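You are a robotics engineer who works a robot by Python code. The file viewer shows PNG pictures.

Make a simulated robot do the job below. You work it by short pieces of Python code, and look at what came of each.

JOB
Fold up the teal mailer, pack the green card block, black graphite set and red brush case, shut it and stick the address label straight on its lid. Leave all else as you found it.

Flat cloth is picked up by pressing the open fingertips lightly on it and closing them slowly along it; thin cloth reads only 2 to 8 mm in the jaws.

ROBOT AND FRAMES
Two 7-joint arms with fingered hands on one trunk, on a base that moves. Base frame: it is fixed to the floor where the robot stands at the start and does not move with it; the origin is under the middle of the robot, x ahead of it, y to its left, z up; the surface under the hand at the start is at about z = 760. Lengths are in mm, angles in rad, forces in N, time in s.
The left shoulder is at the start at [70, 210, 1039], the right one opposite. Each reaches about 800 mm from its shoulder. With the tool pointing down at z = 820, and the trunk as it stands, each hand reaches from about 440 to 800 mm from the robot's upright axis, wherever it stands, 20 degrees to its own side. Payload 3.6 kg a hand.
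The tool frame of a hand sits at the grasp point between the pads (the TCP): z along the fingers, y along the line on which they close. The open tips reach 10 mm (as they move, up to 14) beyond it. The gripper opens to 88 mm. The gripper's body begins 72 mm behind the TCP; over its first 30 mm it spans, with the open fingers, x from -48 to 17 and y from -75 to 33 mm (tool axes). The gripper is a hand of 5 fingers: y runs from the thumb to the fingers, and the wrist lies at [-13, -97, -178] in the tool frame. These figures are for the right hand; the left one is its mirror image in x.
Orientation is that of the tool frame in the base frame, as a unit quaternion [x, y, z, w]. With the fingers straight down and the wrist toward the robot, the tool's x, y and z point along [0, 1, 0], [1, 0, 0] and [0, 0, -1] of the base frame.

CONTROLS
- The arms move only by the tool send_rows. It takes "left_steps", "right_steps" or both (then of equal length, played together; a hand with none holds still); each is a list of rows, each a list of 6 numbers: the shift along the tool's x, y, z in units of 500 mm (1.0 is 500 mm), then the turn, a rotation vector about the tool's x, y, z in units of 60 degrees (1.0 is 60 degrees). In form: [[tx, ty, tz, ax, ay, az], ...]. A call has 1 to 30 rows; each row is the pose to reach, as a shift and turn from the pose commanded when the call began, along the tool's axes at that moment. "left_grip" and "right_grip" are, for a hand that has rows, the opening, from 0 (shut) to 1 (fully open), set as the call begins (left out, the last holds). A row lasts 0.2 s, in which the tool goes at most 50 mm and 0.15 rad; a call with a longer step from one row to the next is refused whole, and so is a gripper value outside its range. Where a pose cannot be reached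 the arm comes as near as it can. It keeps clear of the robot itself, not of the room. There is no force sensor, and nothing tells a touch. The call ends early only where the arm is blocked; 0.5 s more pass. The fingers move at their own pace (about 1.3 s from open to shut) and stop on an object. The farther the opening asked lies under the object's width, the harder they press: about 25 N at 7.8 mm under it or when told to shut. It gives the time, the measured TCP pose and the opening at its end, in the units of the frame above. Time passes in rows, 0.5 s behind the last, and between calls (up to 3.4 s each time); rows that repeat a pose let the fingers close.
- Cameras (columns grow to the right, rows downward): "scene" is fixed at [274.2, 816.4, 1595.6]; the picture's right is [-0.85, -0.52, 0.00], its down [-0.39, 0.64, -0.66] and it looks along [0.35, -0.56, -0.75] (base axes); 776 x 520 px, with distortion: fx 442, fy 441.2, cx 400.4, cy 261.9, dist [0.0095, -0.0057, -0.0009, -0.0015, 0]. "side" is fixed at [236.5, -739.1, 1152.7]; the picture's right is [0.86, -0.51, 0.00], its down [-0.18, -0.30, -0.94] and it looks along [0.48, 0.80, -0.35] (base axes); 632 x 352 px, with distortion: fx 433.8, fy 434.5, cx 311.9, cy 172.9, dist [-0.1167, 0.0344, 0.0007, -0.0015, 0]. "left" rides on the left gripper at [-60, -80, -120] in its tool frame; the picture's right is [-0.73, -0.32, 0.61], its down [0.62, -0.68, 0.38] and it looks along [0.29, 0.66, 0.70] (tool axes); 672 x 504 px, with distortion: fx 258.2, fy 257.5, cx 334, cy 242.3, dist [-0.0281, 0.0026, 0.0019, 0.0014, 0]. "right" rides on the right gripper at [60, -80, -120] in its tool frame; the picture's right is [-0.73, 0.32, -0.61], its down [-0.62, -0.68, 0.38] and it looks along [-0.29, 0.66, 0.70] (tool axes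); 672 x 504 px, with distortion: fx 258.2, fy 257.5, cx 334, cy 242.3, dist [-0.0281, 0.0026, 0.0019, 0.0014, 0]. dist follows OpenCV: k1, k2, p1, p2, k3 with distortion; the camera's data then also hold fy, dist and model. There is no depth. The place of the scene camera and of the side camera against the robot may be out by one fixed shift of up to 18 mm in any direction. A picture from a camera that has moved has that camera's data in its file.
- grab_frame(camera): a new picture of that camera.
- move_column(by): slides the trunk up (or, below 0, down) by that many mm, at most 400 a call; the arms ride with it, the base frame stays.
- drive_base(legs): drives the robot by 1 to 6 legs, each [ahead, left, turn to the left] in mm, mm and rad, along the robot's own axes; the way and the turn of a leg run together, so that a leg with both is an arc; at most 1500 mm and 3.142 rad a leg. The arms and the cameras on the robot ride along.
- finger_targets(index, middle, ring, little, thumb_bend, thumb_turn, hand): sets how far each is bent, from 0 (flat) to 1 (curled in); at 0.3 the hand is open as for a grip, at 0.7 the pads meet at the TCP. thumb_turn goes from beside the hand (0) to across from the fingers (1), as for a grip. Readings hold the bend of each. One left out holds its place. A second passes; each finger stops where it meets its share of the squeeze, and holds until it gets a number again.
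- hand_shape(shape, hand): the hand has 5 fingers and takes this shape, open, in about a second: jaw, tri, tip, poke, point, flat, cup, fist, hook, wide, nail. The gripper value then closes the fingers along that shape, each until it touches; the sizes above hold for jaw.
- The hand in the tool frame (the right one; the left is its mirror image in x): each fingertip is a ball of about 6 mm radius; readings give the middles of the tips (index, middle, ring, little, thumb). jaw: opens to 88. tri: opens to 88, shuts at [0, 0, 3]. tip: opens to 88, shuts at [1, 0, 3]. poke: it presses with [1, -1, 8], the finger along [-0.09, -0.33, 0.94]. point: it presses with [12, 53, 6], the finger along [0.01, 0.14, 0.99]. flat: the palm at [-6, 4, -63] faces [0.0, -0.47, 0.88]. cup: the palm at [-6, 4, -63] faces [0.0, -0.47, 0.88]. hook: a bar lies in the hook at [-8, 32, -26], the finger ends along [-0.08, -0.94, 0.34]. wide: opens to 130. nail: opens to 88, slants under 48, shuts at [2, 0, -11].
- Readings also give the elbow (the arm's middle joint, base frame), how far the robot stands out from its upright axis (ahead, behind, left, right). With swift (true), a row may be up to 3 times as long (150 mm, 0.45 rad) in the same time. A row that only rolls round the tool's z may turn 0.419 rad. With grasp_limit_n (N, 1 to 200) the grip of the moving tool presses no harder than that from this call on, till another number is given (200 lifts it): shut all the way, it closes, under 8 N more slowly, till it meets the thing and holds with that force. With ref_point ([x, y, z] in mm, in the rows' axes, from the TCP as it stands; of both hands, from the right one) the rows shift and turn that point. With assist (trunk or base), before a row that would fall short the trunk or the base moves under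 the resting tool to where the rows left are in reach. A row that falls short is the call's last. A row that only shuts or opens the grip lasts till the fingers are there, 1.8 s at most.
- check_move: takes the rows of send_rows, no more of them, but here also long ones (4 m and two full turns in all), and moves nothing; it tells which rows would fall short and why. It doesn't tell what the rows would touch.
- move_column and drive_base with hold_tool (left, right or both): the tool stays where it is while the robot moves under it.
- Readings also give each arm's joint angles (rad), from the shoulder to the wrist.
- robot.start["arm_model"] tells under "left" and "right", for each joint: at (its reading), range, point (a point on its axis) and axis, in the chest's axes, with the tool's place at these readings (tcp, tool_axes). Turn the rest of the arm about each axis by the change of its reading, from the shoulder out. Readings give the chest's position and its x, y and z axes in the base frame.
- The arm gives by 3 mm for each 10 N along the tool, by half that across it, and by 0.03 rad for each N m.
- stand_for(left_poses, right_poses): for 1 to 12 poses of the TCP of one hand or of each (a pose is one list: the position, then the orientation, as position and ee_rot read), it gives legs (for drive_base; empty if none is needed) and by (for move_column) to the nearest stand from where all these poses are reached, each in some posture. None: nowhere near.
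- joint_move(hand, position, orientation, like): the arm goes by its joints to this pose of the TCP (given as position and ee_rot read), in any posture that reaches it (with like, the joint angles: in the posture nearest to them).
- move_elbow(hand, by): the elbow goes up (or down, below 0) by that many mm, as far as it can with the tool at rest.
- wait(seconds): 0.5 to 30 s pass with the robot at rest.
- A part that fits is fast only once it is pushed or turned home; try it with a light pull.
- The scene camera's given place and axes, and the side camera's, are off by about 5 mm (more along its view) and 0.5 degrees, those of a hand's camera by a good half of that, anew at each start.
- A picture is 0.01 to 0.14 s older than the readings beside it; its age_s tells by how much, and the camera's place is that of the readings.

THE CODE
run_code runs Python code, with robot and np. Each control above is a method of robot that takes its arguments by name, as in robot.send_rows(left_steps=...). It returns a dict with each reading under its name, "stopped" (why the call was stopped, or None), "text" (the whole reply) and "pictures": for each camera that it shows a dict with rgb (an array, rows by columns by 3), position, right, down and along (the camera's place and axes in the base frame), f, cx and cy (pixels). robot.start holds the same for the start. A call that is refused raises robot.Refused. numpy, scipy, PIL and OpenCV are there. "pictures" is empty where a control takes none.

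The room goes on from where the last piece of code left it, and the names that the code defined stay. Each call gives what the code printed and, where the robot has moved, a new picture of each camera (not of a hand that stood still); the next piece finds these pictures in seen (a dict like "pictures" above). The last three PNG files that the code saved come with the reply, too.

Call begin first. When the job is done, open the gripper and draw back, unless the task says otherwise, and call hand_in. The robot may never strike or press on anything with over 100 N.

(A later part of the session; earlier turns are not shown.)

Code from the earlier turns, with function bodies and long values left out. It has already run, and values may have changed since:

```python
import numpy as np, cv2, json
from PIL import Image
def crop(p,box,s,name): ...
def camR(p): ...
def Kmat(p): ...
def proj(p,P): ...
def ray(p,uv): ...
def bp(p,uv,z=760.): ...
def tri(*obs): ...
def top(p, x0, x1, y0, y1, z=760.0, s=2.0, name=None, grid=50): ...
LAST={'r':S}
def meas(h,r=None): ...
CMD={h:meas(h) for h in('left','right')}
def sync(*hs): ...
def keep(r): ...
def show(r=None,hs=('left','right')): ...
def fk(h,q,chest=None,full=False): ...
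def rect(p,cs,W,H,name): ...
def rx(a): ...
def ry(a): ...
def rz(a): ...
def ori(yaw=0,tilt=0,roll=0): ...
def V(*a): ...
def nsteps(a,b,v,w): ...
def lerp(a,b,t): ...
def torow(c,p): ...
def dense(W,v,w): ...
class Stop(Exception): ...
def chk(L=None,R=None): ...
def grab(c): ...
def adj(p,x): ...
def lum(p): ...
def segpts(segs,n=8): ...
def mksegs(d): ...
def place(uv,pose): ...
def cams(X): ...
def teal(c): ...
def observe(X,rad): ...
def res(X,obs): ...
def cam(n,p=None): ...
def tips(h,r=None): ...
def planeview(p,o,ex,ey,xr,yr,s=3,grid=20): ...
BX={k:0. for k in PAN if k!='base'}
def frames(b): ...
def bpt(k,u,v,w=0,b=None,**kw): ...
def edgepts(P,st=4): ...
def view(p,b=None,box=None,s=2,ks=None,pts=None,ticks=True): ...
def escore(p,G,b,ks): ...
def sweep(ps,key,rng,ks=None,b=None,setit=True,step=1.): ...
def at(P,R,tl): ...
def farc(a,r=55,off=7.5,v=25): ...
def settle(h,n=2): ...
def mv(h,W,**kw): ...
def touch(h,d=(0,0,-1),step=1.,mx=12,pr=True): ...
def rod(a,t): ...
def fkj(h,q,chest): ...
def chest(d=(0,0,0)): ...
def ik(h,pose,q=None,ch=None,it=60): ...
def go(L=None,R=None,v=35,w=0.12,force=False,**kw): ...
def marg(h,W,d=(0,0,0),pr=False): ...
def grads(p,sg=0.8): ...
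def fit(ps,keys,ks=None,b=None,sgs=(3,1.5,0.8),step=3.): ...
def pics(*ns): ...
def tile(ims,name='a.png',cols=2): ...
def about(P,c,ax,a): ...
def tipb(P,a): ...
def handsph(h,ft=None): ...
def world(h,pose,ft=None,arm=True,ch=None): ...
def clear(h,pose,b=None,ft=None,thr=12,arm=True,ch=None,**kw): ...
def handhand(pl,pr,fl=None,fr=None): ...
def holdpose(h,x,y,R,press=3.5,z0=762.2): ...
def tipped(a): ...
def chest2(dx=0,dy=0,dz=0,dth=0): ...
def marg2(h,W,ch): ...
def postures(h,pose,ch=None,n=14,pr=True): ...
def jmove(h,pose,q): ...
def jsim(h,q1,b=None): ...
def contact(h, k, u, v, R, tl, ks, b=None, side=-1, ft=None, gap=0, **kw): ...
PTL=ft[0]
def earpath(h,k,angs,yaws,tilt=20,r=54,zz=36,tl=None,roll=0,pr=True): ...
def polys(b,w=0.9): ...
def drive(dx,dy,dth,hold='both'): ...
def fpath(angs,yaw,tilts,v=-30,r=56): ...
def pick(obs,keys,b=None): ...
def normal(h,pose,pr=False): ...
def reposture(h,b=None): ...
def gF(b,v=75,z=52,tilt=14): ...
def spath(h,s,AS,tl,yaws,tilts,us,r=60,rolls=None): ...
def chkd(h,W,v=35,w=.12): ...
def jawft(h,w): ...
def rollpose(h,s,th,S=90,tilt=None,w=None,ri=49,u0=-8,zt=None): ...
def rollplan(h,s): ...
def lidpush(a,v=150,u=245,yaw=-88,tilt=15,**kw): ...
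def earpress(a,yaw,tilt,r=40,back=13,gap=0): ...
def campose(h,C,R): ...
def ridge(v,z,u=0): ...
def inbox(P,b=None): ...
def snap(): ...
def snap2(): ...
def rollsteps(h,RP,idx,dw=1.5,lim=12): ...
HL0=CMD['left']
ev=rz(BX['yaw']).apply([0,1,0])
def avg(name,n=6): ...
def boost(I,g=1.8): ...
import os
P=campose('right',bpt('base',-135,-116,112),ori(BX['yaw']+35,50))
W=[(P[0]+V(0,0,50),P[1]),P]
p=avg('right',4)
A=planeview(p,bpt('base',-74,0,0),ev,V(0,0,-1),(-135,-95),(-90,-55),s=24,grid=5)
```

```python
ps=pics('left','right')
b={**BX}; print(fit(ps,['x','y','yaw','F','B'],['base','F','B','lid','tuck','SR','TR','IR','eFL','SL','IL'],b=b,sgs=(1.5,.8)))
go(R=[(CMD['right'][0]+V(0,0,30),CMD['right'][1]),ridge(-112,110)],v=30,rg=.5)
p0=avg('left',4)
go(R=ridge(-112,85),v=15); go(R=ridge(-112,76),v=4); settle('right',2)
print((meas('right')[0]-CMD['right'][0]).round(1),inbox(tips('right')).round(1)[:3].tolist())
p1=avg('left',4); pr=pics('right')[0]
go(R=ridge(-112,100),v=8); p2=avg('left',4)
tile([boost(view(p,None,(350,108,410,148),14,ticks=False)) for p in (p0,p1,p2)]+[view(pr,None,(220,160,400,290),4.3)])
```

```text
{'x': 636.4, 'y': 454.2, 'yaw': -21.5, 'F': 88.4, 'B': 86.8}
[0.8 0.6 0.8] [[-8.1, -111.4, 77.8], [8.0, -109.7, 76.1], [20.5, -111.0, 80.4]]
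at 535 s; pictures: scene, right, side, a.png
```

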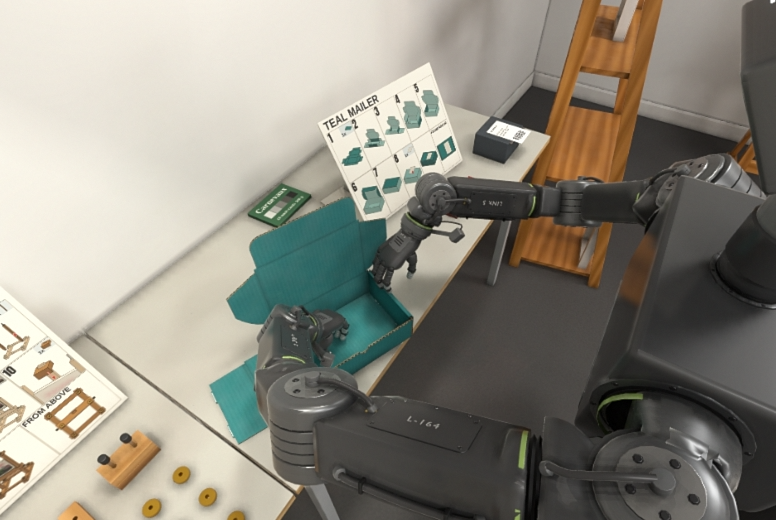

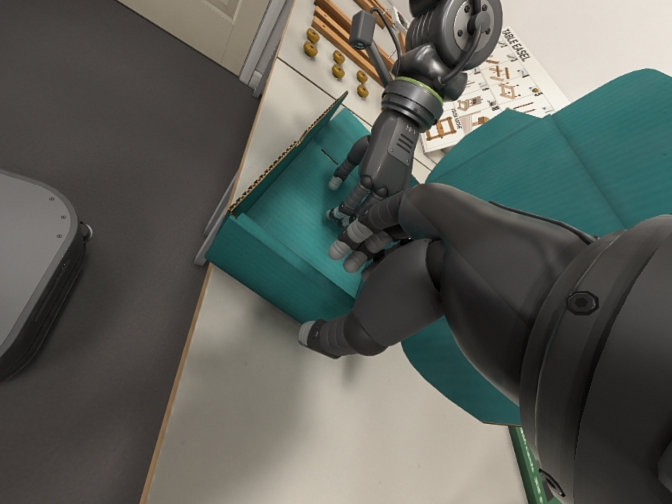

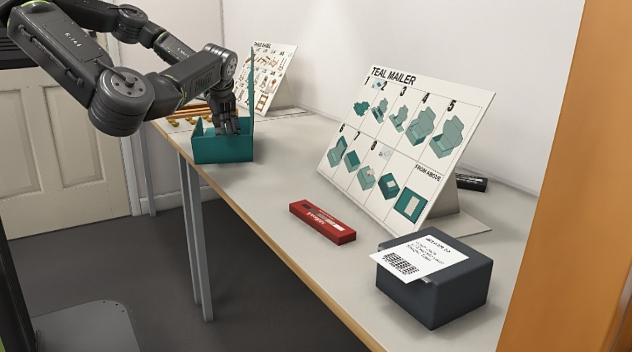

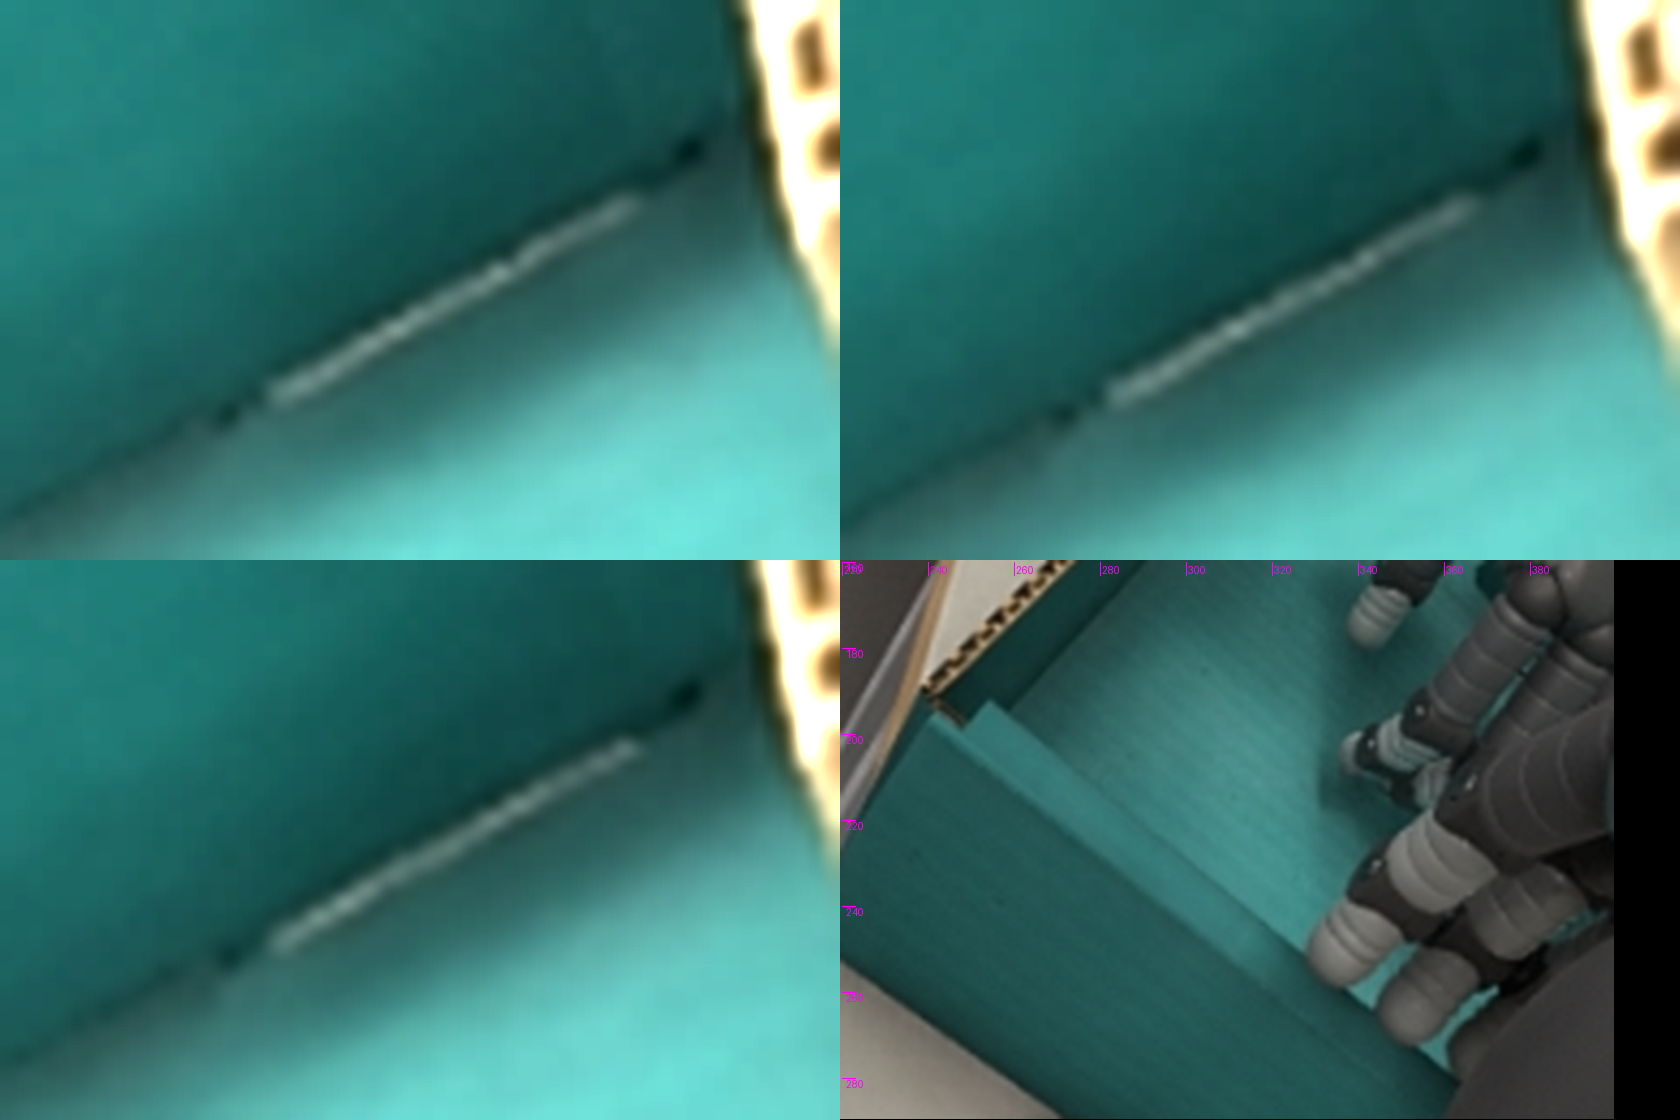

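```python
import linecache,re
ks=sorted([k for k in linecache.cache if re.fullmatch(r'code\d+',k)],key=lambda k:int(k[4:]))
ps=pics('left','right','scene')
print(fit(ps,['x','y','yaw'],['base','F','B','lid','tuck','SR','TR','IR','eFL','SL','IL'],sgs=(1.5,.8)))
BX.update(F=88.4,B=86.8,TR=82,IR=98)
def gR(b,z=42,u=-5): return (bpt('base',u,-118.2,z,b=b),ori(b['yaw']+90,0))
B2={**BX,'x':610,'y':437,'yaw':17}
WT=[gR({**BX,**{k:BX[k]+(B2[k]-BX[k])*t for k in('x','y','yaw')}}) for t in np.linspace(0,1,9)]
print(marg('right',WT))
LUP=(V(540,600,960),ori(-60,10))
go(L=[(CMD['left'][0]+V(0,0,130),CMD['left'][1]),LUP],R=(WT[0][0]+V(0,0,62),WT[0][1]),rg=30/88,v=30)
print(chkd('right',WT))
for t in (0,.5,1): print(clear('left',LUP,b={**BX,**{k:BX[k]+(B2[k]-BX[k])*t for k in('x','y','yaw')}},thr=40))
```

```text
{'x': 632.6, 'y': 455.2, 'yaw': -20.5}
[0.42, 0.55, 0.65, 0.65, 0.61, 0.56, 0.5, 0.43, 0.35]
every row is in reach
{}
{}
{}
at 539 s; pictures: scene, right, left, side
```

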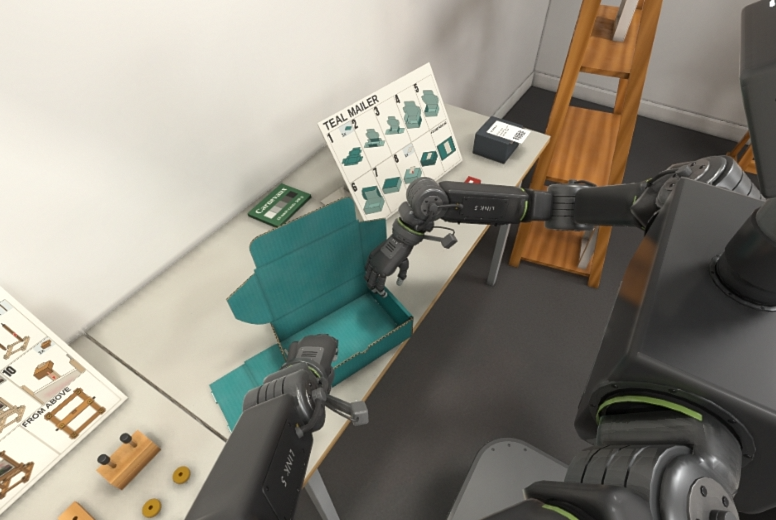

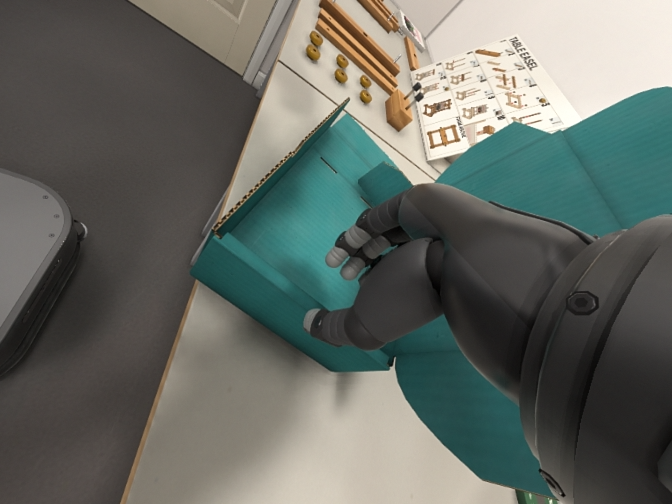

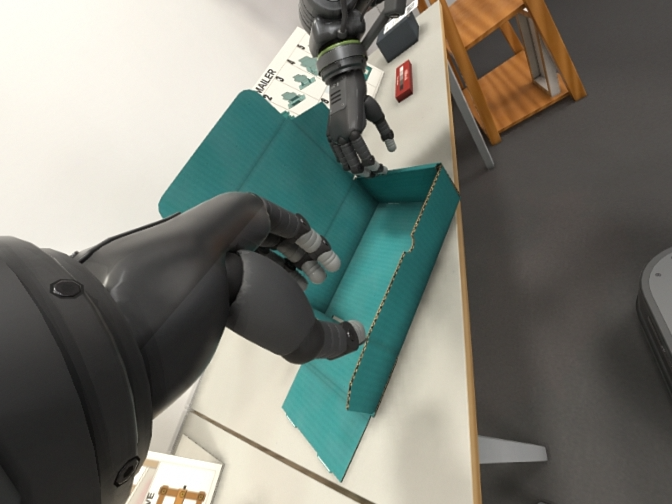

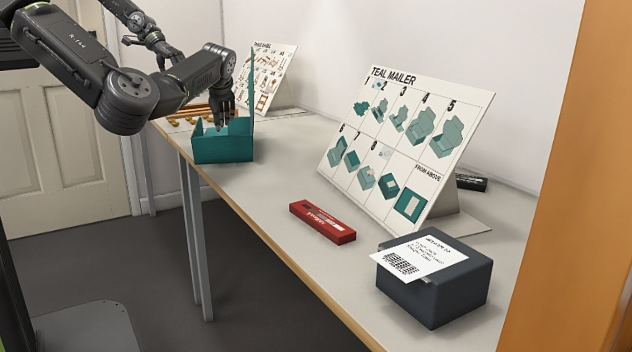

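```python
WT=[gR({**BX,**{k:BX[k]+(B2[k]-BX[k])*t for k in('x','y','yaw')}},z=55) for t in np.linspace(0,1,9)]
go(R=WT[0],v=15)
go(R=[WT[0]]*3,rg=0,lim=12,quiet=False)
go(R=WT[1:],v=6,w=.04,quiet=False)
BX.update(x=610,y=437,yaw=15)
ps=pics('scene','left','right'); print(fit(ps,['x','y','yaw'],['base','F','B','lid','tuck','SR','eFL','SL','IL']))
tile([view(ps[2],BX,None,1.4),view(ps[1],BX,None,1.4)])
```

```text
right [584.2 345.3 816.7] err [-2.3 -0.9  0.1] [-0.3  0.2  0. ] w 4.4 q [ 0.56  0.56 -0.76  1.62 -2.02  1.13  2.53] elb [321.  88. 989.]
t 542.1 stopped None base [85.0, 442.2, 0.012] chest [86.8, 443.0, 1204.9]
right [639.1 324.  816.1] err [-0.7  1.5 -0.5] [ 0.2  0.1 -0.2] w 4.1 q [ 1.07  0.45 -1.3   0.92 -1.29  1.27  1.57] elb [ 418.  129. 1073.]
t 547.5 stopped None base [85.0, 442.2, 0.012] chest [87.5, 442.4, 1206.9]
{'x': 639.5, 'y': 441.0, 'yaw': 3.2}
at 547 s; pictures: scene, right, side, a.png
```

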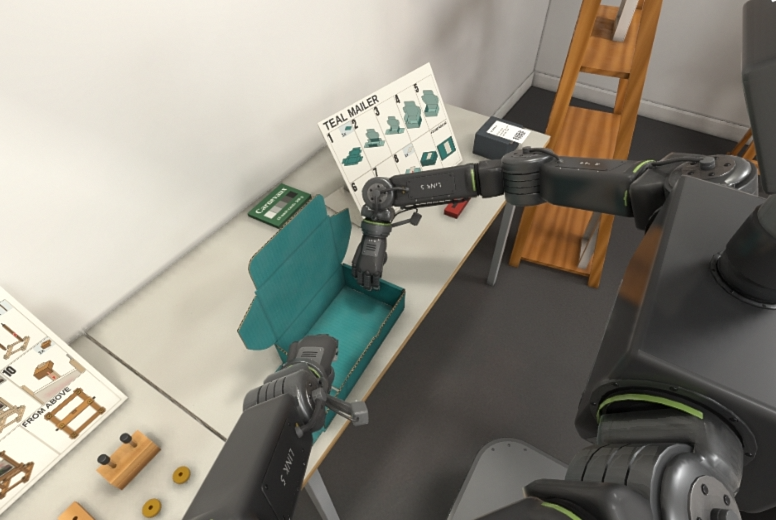

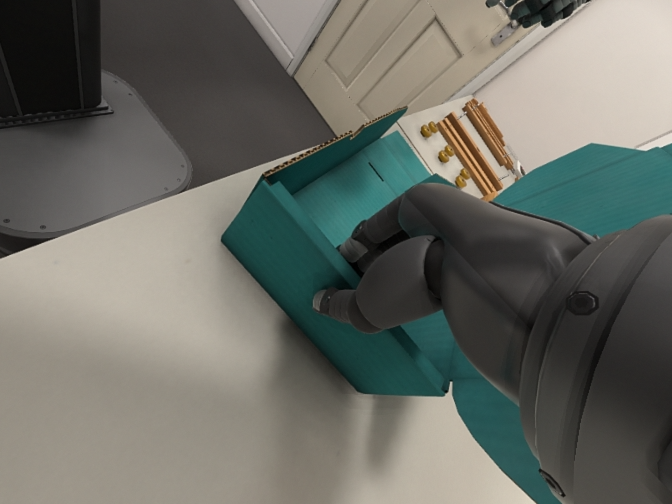

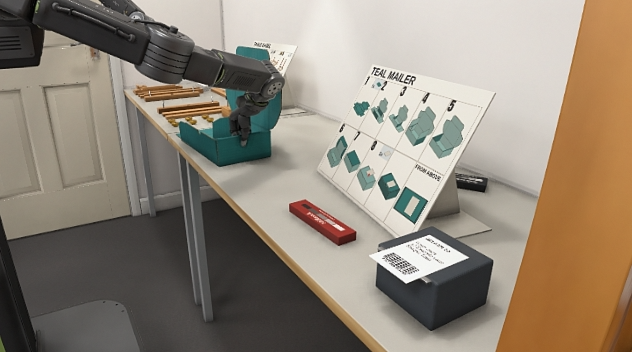

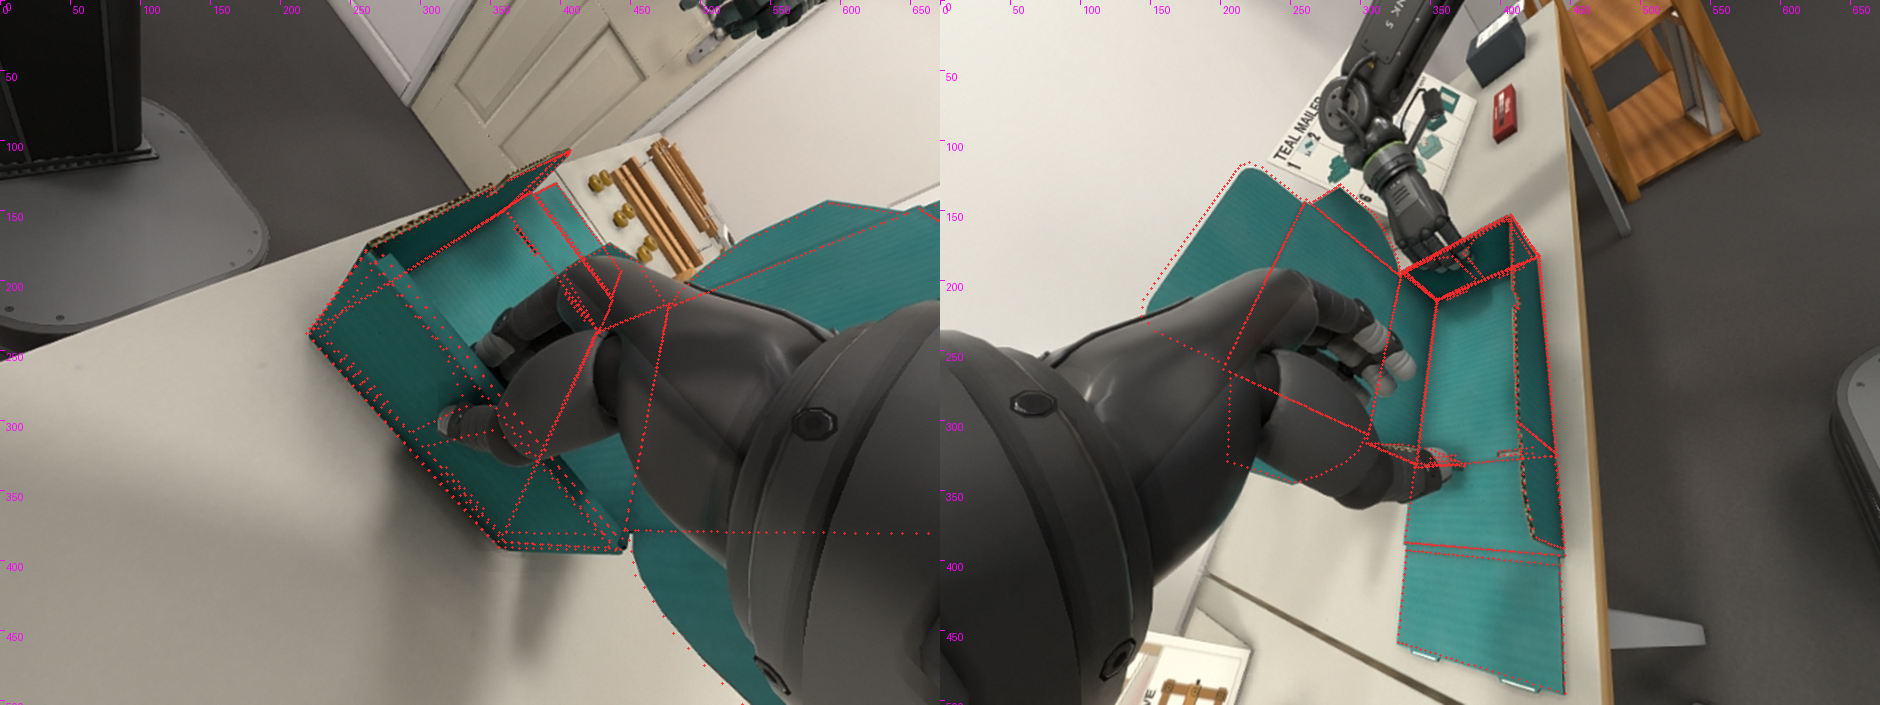

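```python
g=gF(BX,v=70); print(clear('left',g,thr=10),chkd('left',[(g[0]+V(0,0,80),g[1]),g]))
go(L=[(g[0]+V(0,0,80),g[1]),g],lg=0.45,v=25)
go(L=[g]*3,lg=0.0,lim=14,quiet=False)
B2={**BX,'x':607,'y':437,'yaw':18}
WL=[gF({**BX,**{k:BX[k]+(B2[k]-BX[k])*t for k in('x','y','yaw')}},v=70) for t in np.linspace(0,1,6)[1:]]
WR=[gR({**BX,**{k:BX[k]+(B2[k]-BX[k])*t for k in('x','y','yaw')}},z=55) for t in np.linspace(0,1,6)[1:]]
WR=[(p[0],CMD['right'][1]) for p in WR]
go(L=WL,R=WR,v=6,w=.04,quiet=False)
BX.update(x=607,y=437,yaw=17)
ps=pics('scene','left','right'); print(fit(ps,['x','y','yaw'],['base','F','B','lid','tuck','SR','eFL','SL','IL']))
tile([view(ps[2],BX,None,1.4),view(ps[1],BX,None,1.4)])
```

```text
{} left hand would fall short: row 4, 5, 6, 7, 8, 9, 10, 11, 12, 13 (row 4: joint 6, 7 at its end (1 is at the shoulder); short by 4.0 mm and 0.052 rad; another posture of the arm reaches the last pose; with assist the robot looks for a place from which the rows are in reach)
Traceback (most recent call last):
  File "code127", line 2, in <module>
    go(L=[(g[0]+V(0,0,80),g[1]),g],lg=0.45,v=25)
    ~~^^^^^^^^^^^^^^^^^^^^^^^^^^^^^^^^^^^^^^^^^^
  File "code11", line 35, in go
    if not t.startswith('every row is in reach'): raise Stop('precheck: '+t[:900])
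                                                  ^^^^^^^^^^^^^^^^^^^^^^^^^^^^^^^^
Stop: precheck: left hand would fall short: row 4, 5, 6, 7, 8, 9, 10, 11, 12, 13, 14 (row 4: joint 6, 7 at its end (1 is at the shoulder); short by 4.0 mm and 0.052 rad; another posture of the arm reaches the last pose; with assist the robot looks for a place from which the rows are in reach)
left fingertips at the last pose, as now bent (base frame): [[582.0, 503.0, 816.0], [581.0, 517.0, 816.0], [580.0, 531.0, 820.0], [579.0, 543.0, 830.0], [536.0, 506.0, 806.0]]
at 547 s; pictures: scene, side
```

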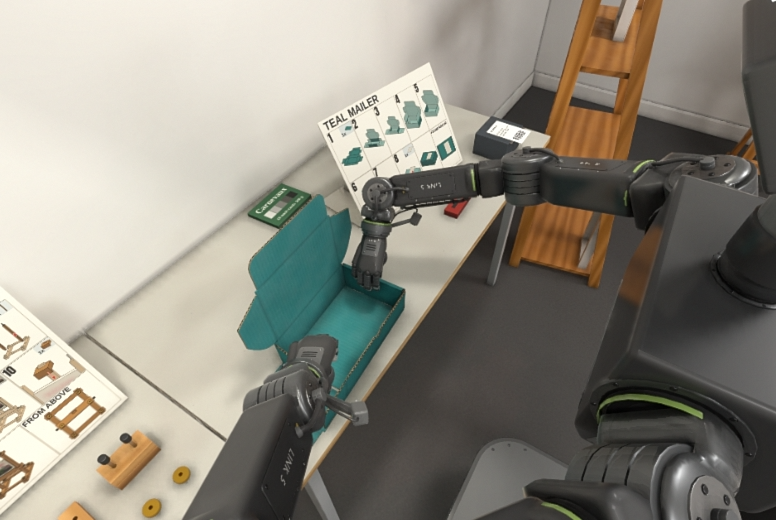

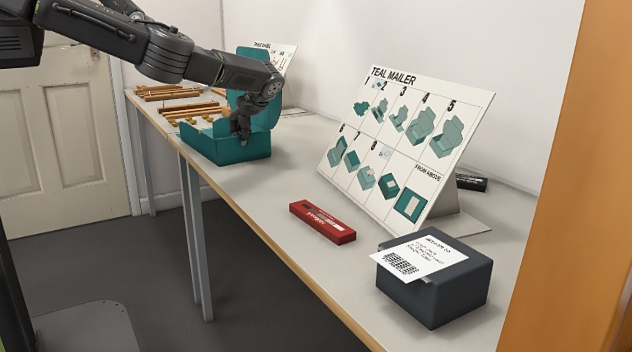

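```python
c=CMD['right']; W=[(c[0],ori(114,0)),(c[0]+V(-2,0,0),ori(120,0))]
print(marg('right',W),chkd('right',W))
go(R=[c]*2,rg=0,lim=20)
go(R=W,v=6,w=.03,quiet=False)
BX.update(x=607,y=437,yaw=17)
ps=pics('scene','left','right'); print(fit(ps,['x','y','yaw'],['base','F','B','lid','tuck','SR','eFL','SL','IL']))
tile([view(ps[2],BX,None,1.4),view(ps[1],BX,None,1.4)])
```

```text
[0.24, 0.18] every row is in reach
right [638.  322.6 815.7] err [ 0.2  0.1 -0.9] [ 0.4 -0.  -0.2] w 3.3 q [ 1.21  0.36 -1.61  0.76 -1.01  1.33  1.28] elb [ 436.  155. 1099.]
t 550.5 stopped None base [85.0, 442.2, 0.012] chest [88.5, 442.4, 1206.1]
{'x': 615.9, 'y': 438.7, 'yaw': 15.2}
at 550 s; pictures: scene, right, side, a.png
```

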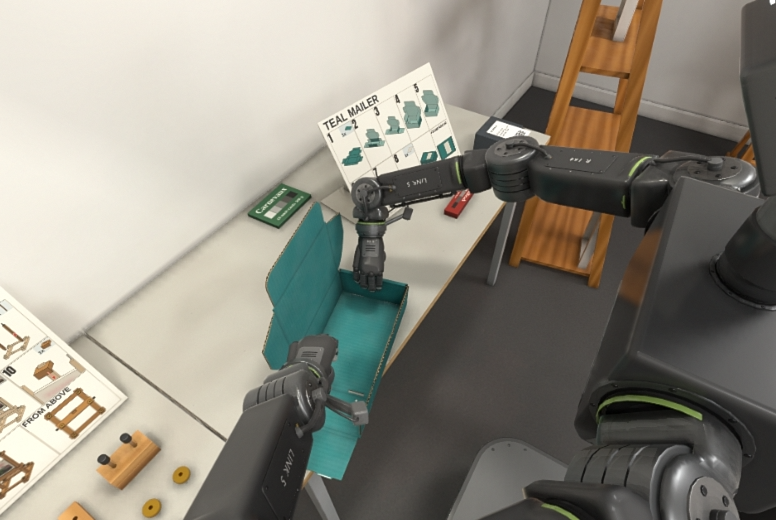

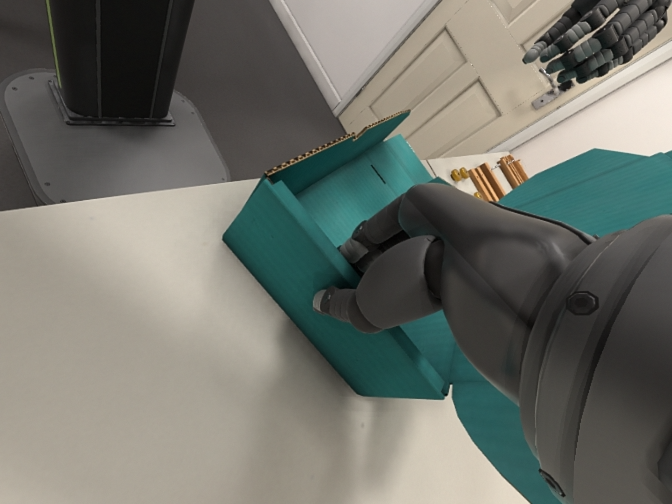

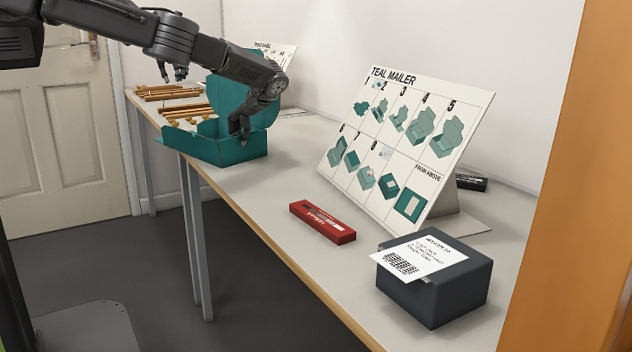

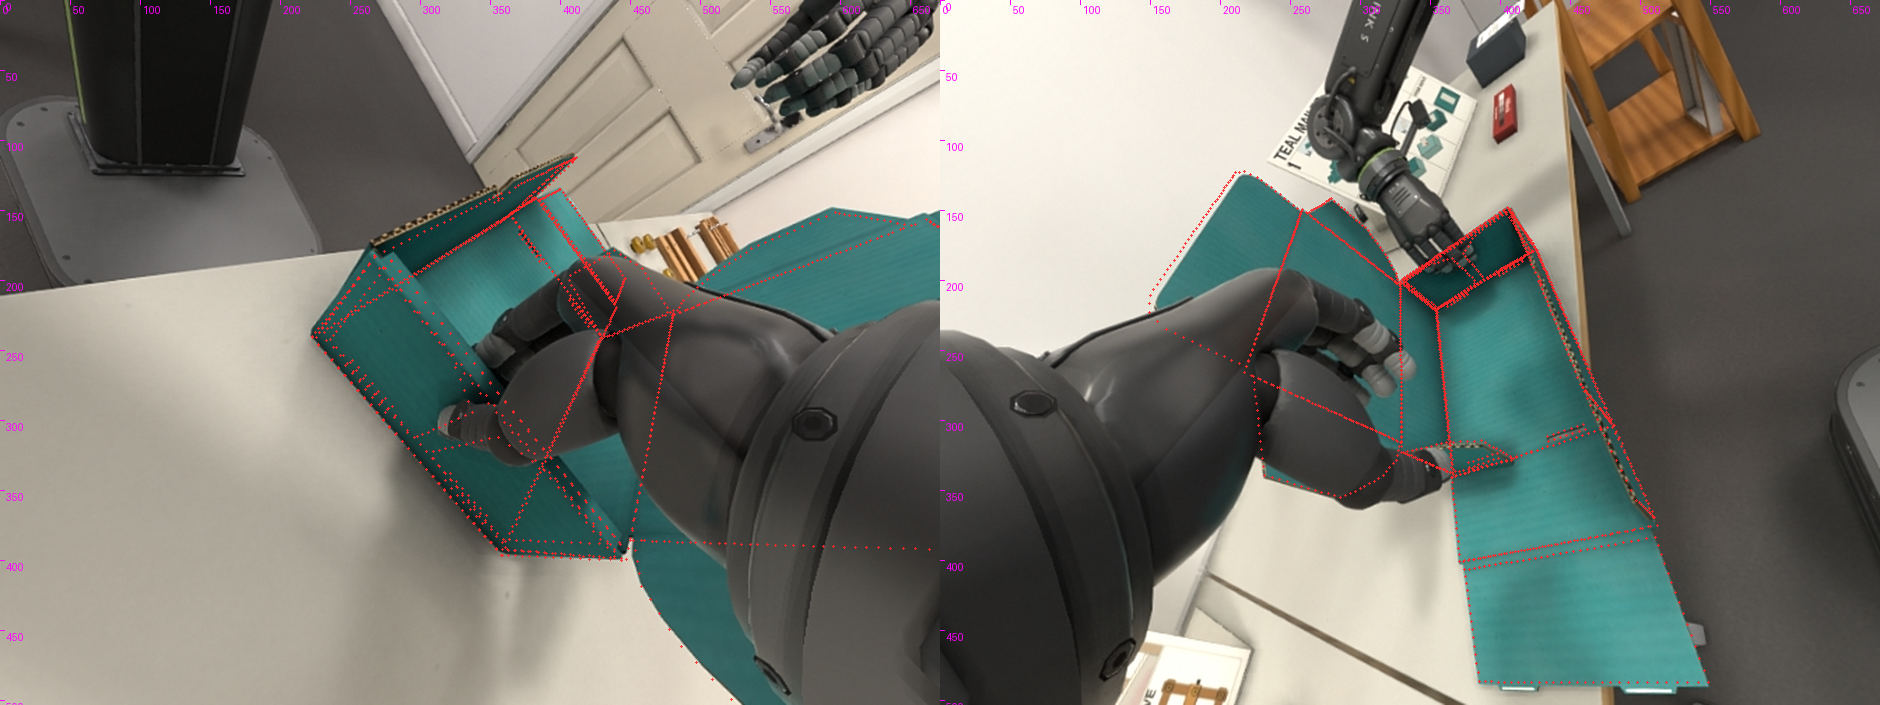

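```python
c=CMD['right']; go(R=(c[0]+V(-6,0,0),c[1]),v=3)
go(R=[CMD['right']]*3,rg=0.4)
go(R=(CMD['right'][0]+V(0,0,55),ori(100,0)),v=15)
BX['x']-=6
ps=pics('scene','left','right'); print(fit(ps,['x','y','yaw'],['base','F','B','lid','tuck','SR','eFL','SL','IL'],sgs=(1.5,.8)))
c=bpt('base',-5,-25); HR=holdpose('right',c[0],c[1],ori(BX['yaw']+68,0),press=7)
print(HR[0],clear('right',HR,thr=25),marg('right',[HR]))
go(R=[(HR[0]+V(0,0,100),HR[1]),(HR[0]+V(0,0,14),HR[1])],v=25); go(R=HR,v=4,quiet=False,tol=14)
r=keep(robot.hand_shape(shape='point',hand='left')); go(L=[CMD['left']]*2,lg=1)
print(LAST['r']['left_fingertips'],PTL)
ps=pics('scene','left','right'); print(fit(ps,['x','y','yaw'],['base','F','B','lid','tuck','SR','eFL','SL','IL'],sgs=(1.5,.8)),sweep(ps,'eBL',(70,100)),sweep(ps,'eFL',(-10,15)))
tile([view(ps[2],BX,None,1.4),view(ps[1],BX,None,1.4)])
```

```text
{'x': 603.5, 'y': 443.7, 'yaw': 16.4}
[605.73772096 418.30430634 764.7       ] {'middle:base': -6, 'thumb:base': -5, 'index:base': -5, 'middle:table': -5, 'ring:base': -4, 'thumb:table': -4, 'index:table': -4, 'ring:table': -2, 'little:base': 6} [0.77]
right [606.5 419.4 771.6] err [0.8 1.1 6.9] [-0.2  0.  -0.2] w 37.2 q [ 1.15  0.42 -1.74  1.2  -1.25  0.65  2.18] elb [ 427.  137. 1084.]
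t 558.0 stopped None base [85.0, 442.2, 0.012] chest [84.9, 441.9, 1206.7]
[[-10.4, 52.6, 0.5], [7.8, -4.8, -47.9], [21.0, -8.1, -51.8], [30.8, -8.7, -55.8], [-14.7, 25.6, -23.5]] [-11.9  53.5   0.3]
{'x': 604.0, 'y': 442.3, 'yaw': 16.5} (83.0, 1.39) (-2.0, 1.22)
at 561 s; pictures: scene, right, left, side, a.png
```

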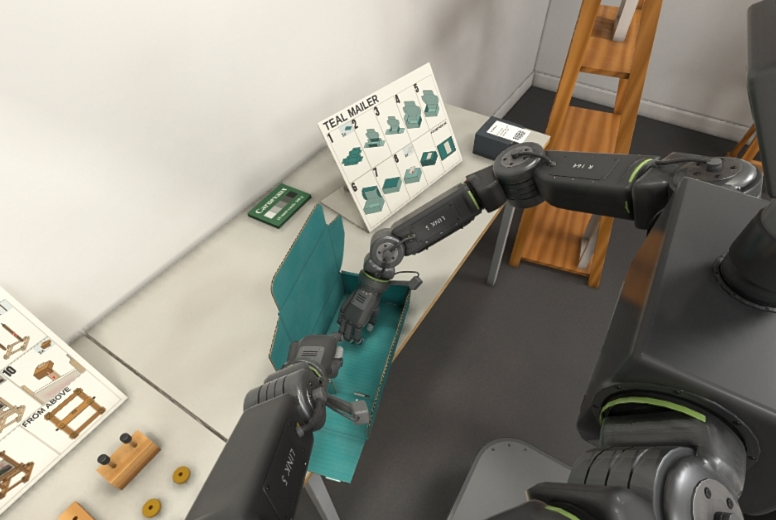

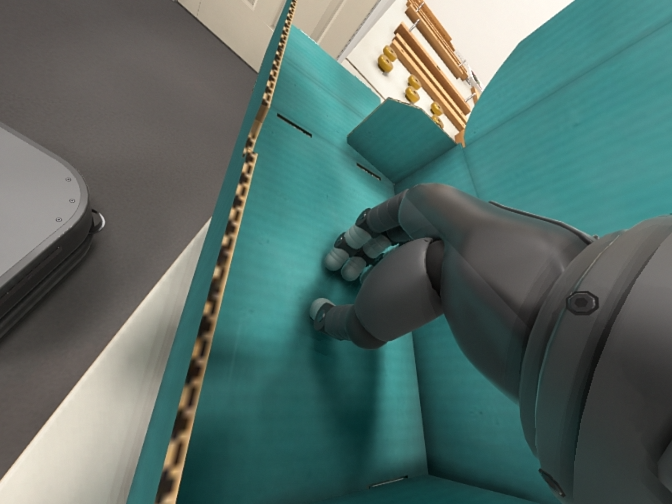

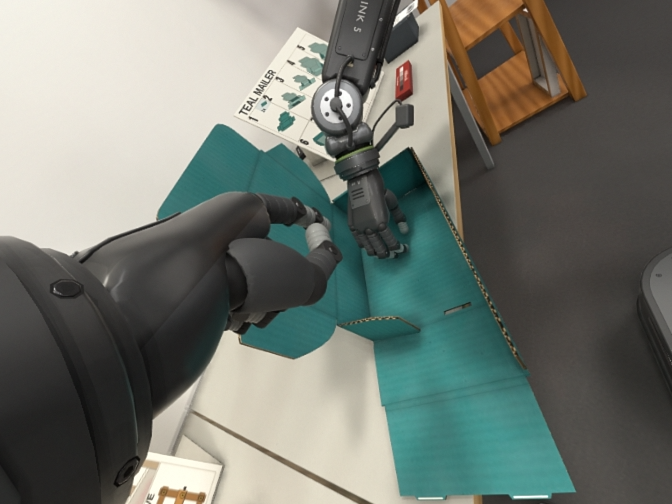

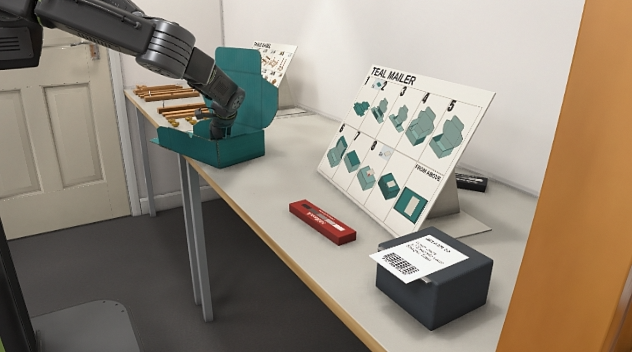

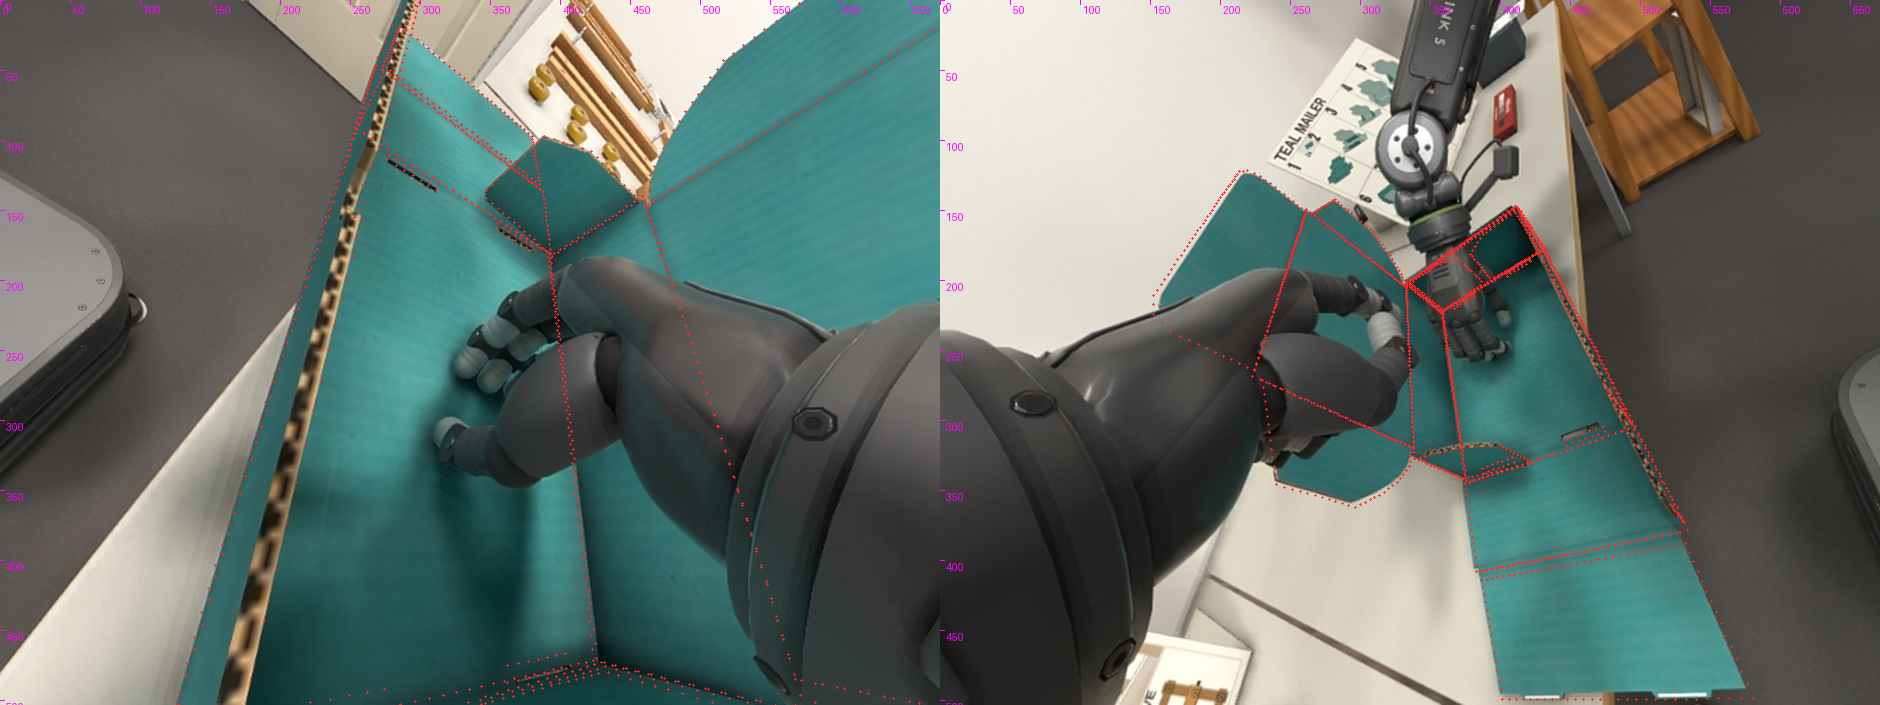

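```python
yb=BX['yaw']
A=[68,80,92,105,118,127,134]
WB=earpath('left','eBL',A,yb-np.interp(A,[0,90,140],[77,65,48]),tl=PTL,zz=22)
AE=[-12,0,15,30,45,60,75,90,105,118,128,135]
WF=earpath('left','eFL',AE,yb-np.interp(AE,[0,90,140],[33,61,85]),tl=PTL,zz=24,tilt=15)
print([handhand(p,meas('right'))[0] for p in (WB[-1],WF[-1])])
postures('left',WF[0]); postures('left',WF[-1]); postures('left',WB[-1]);
```

```text
68 [572. 638. 768.] {}
80 [569. 626. 768.] {}
92 [568. 614. 769.] {}
105 [569. 600. 769.] {}
118 [572. 587. 768.] {}
127 [575. 579. 768.] {}
134 [579. 573. 768.] {}
[-0.16, -0.02, 0.24, 0.72, 0.74, 0.79, 0.79]
-12 [417. 604. 772.] {}
0 [427. 610. 772.] {}
15 [443. 617. 772.] {}
30 [460. 621. 773.] {}
45 [476. 621. 773.] {}
60 [492. 617. 773.] {}
75 [506. 610. 773.] {}
90 [517. 601. 774.] {}
105 [527. 590. 774.] {}
118 [532. 580. 773.] {}
128 [535. 572. 773.] {}
135 [536. 566. 773.] {'little:eBL': 5, 'ring:eBL': 9}
[0.29, 0.31, 0.35, 0.4, 0.46, 0.52, 0.58, 0.64, 0.71, 0.6, 0.49, 0.46]
[65, 68]
left 0.29 [ 0.42  1.07 -1.54  2.22 -0.53 -0.96  1.58] elb [ 218.  909. 1047.]
left 0.29 [ 0.12  1.03 -1.2   2.22 -0.49 -0.88  1.4 ] elb [ 178.  904. 1028.]
left 0.29 [-0.58  0.4  -0.24  2.22  0.04 -0.66  0.19] elb [ 18. 766. 951.]
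left 0.25 [ 0.49  1.06 -1.63  2.22  2.61  0.98 -1.52] elb [ 228.  909. 1052.]
left 0.86 [ 0.93  0.89 -1.65  1.66  1.96 -0.25 -1.03] elb [ 319.  877. 1076.]
left 0.85 [ 0.88  0.89 -1.58  1.66 -1.26  0.29  2.16] elb [ 312.  877. 1068.]
left 0.76 [ 0.64  0.87 -1.25  1.66 -1.48  0.45  2.25] elb [ 286.  872. 1036.]
left 0.55 [ 1.19  0.85 -2.01  1.66 -0.34  0.12  1.41] elb [ 349.  869. 1111.]
left 0.79 [ 0.62  0.84 -1.34  1.72 -0.06 -0.37  1.09] elb [ 284.  866. 1027.]
left 0.79 [ 0.15  0.6  -0.63  1.72  0.57 -0.5   0.01] elb [210. 814. 950.]
left 0.76 [ 0.96  0.84 -1.8   1.72 -0.43 -0.43  1.69] elb [ 329.  867. 1072.]
left 0.42 [-0.03  0.18 -0.13  1.72 -2.44  0.79  2.5 ] elb [169. 705. 903.]
at 561 s; pictures: none, as the robot has not moved
```

```python
P=(V(520,660,930),ori(-45,18))
q=ik('left',P,[0.62,0.84,-1.34,1.72,-0.06,-0.37,1.09])[1]; print(q.round(2),jsim('left',q))
s=jsim('left',q)
if not s[0] or min(s[0].values())>35:
    jmove('left',P,q)
    pre=(WB[0][0]+ev*0+V(-5,22,0),WB[0][1]); print(clear('left',pre,thr=25))
    go(L=[(pre[0]+V(0,10,70),pre[1]),pre,WB[0]],v=25)
    go(L=WB[1:],v=7,w=.06,quiet=False)
    pm=pics('right')[0]; b={**BX}; print(sweep([pm],'eBL',(115,145),b=b))
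    go(L=WB[-2::-1],v=12)
    ps=pics('left','right'); print(sweep(ps,'eBL',(75,105)))
    tile([view(pm,b,(240,20,500,240),3.5,ks=['eBL']),view(ps[1],BX,(240,20,500,240),3.5,ks=['eBL'])])
```

```text
[ 1.3   1.4  -1.77  2.18  1.12 -0.26  0.15] ({}, array([520., 571., 930.]), array([552., 660., 975.]))
left [519.5 660.  929.7] err [-0.5  0.  -0.3] [-0.   0.2  0.1] w 0.1 q [ 1.35  1.41 -1.82  2.19  1.12 -0.26  0.16] elb [ 223.  953. 1179.]
t 564.0 stopped None base [85.0, 442.2, 0.012] chest [85.1, 442.2, 1204.6]
{'index:SL': 17, 'index:table': 19}
left [579.6 573.6 769.2] err [0.9 0.7 1.2] [-0.3  0.1 -0.1] w 80.8 q [ 1.12  0.81 -2.01  1.73  2.59  0.48 -1.21] elb [ 353.  860. 1093.]
t 569.1 stopped None base [85.0, 442.2, 0.012] chest [85.0, 443.1, 1206.1]
(129.0, 1.57)
(98.0, 1.41)
at 572 s; pictures: scene, left, side, a.png
```

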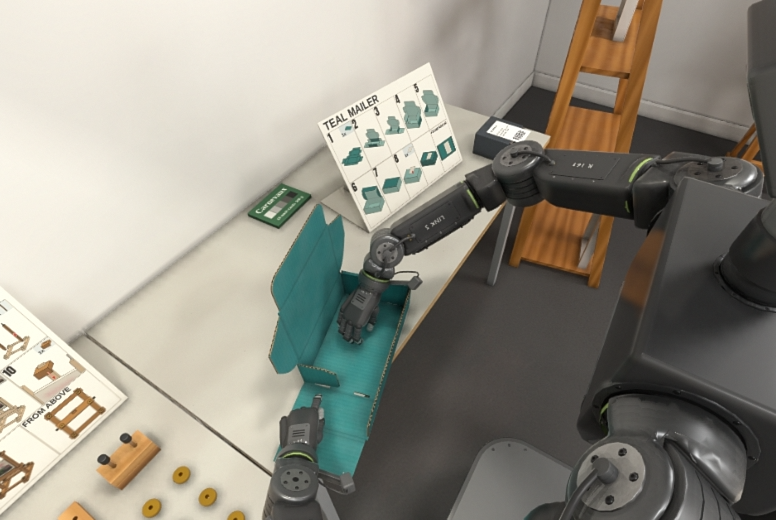

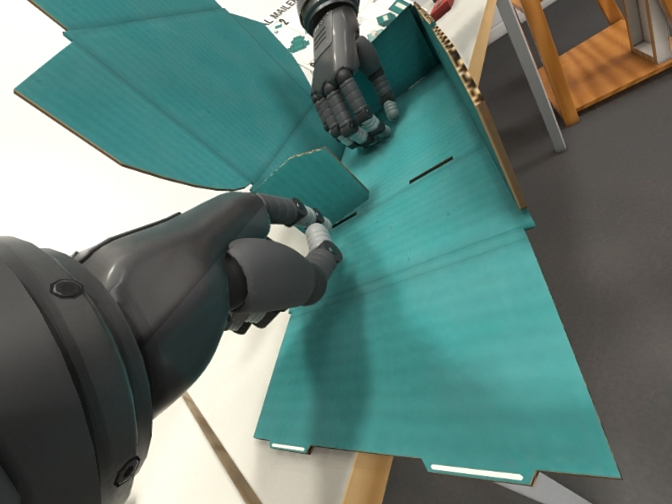

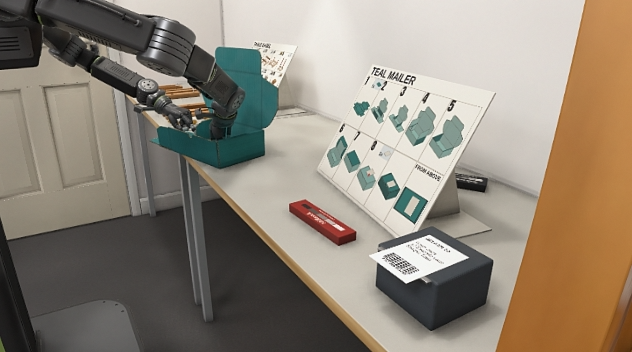

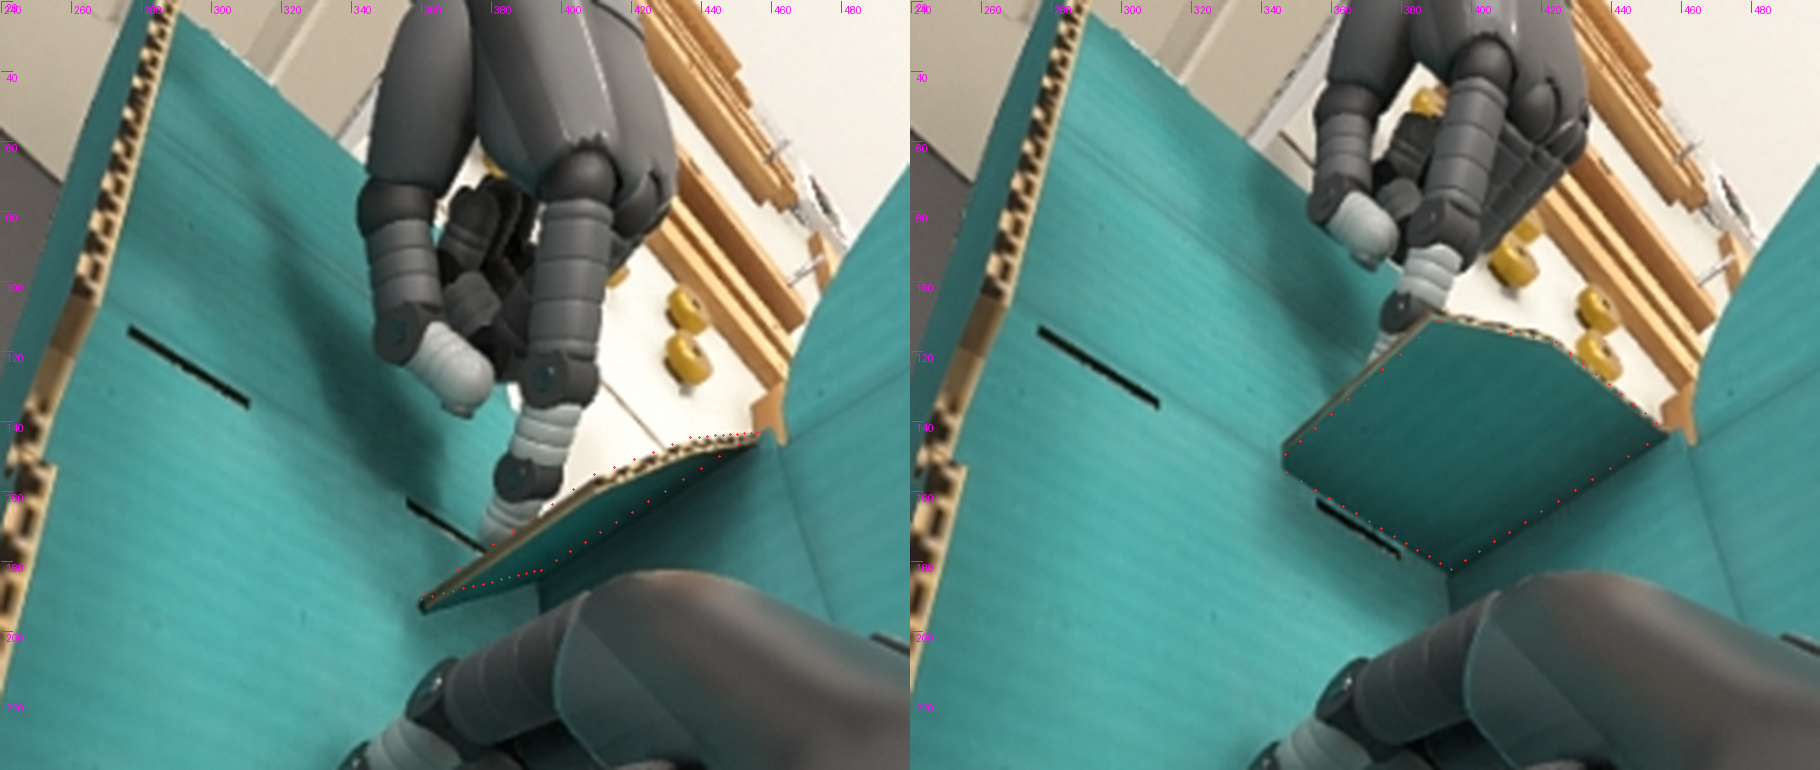

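```python
AE=[-12,0,15,30,45,60,75,90,105,116,124]
WF=earpath('left','eFL',AE,yb-np.interp(AE,[0,90,140],[33,61,85]),tl=PTL,zz=24,tilt=15,pr=False)
W=[(CMD['left'][0]+V(-10,25,85),CMD['left'][1]),(WF[0][0]+V(10,25,85),WF[0][1]),(WF[0][0]+V(-8,5,30),WF[0][1]),WF[0]]
for p in dense({'left':W},35,.12)['left']: 
    c=clear('left',p,thr=8)
    if c: print(p[0].round(),c)
print(marg('left',W+WF)); print(chkd('left',W+WF))
```

```text
[0.71, 0.04, 0.18, 0.3, 0.3, 0.31, 0.35, 0.41, 0.46, 0.52, 0.58, 0.64, 0.72, 0.7, 0.47]
every row is in reach
at 572 s; pictures: scene, side
```

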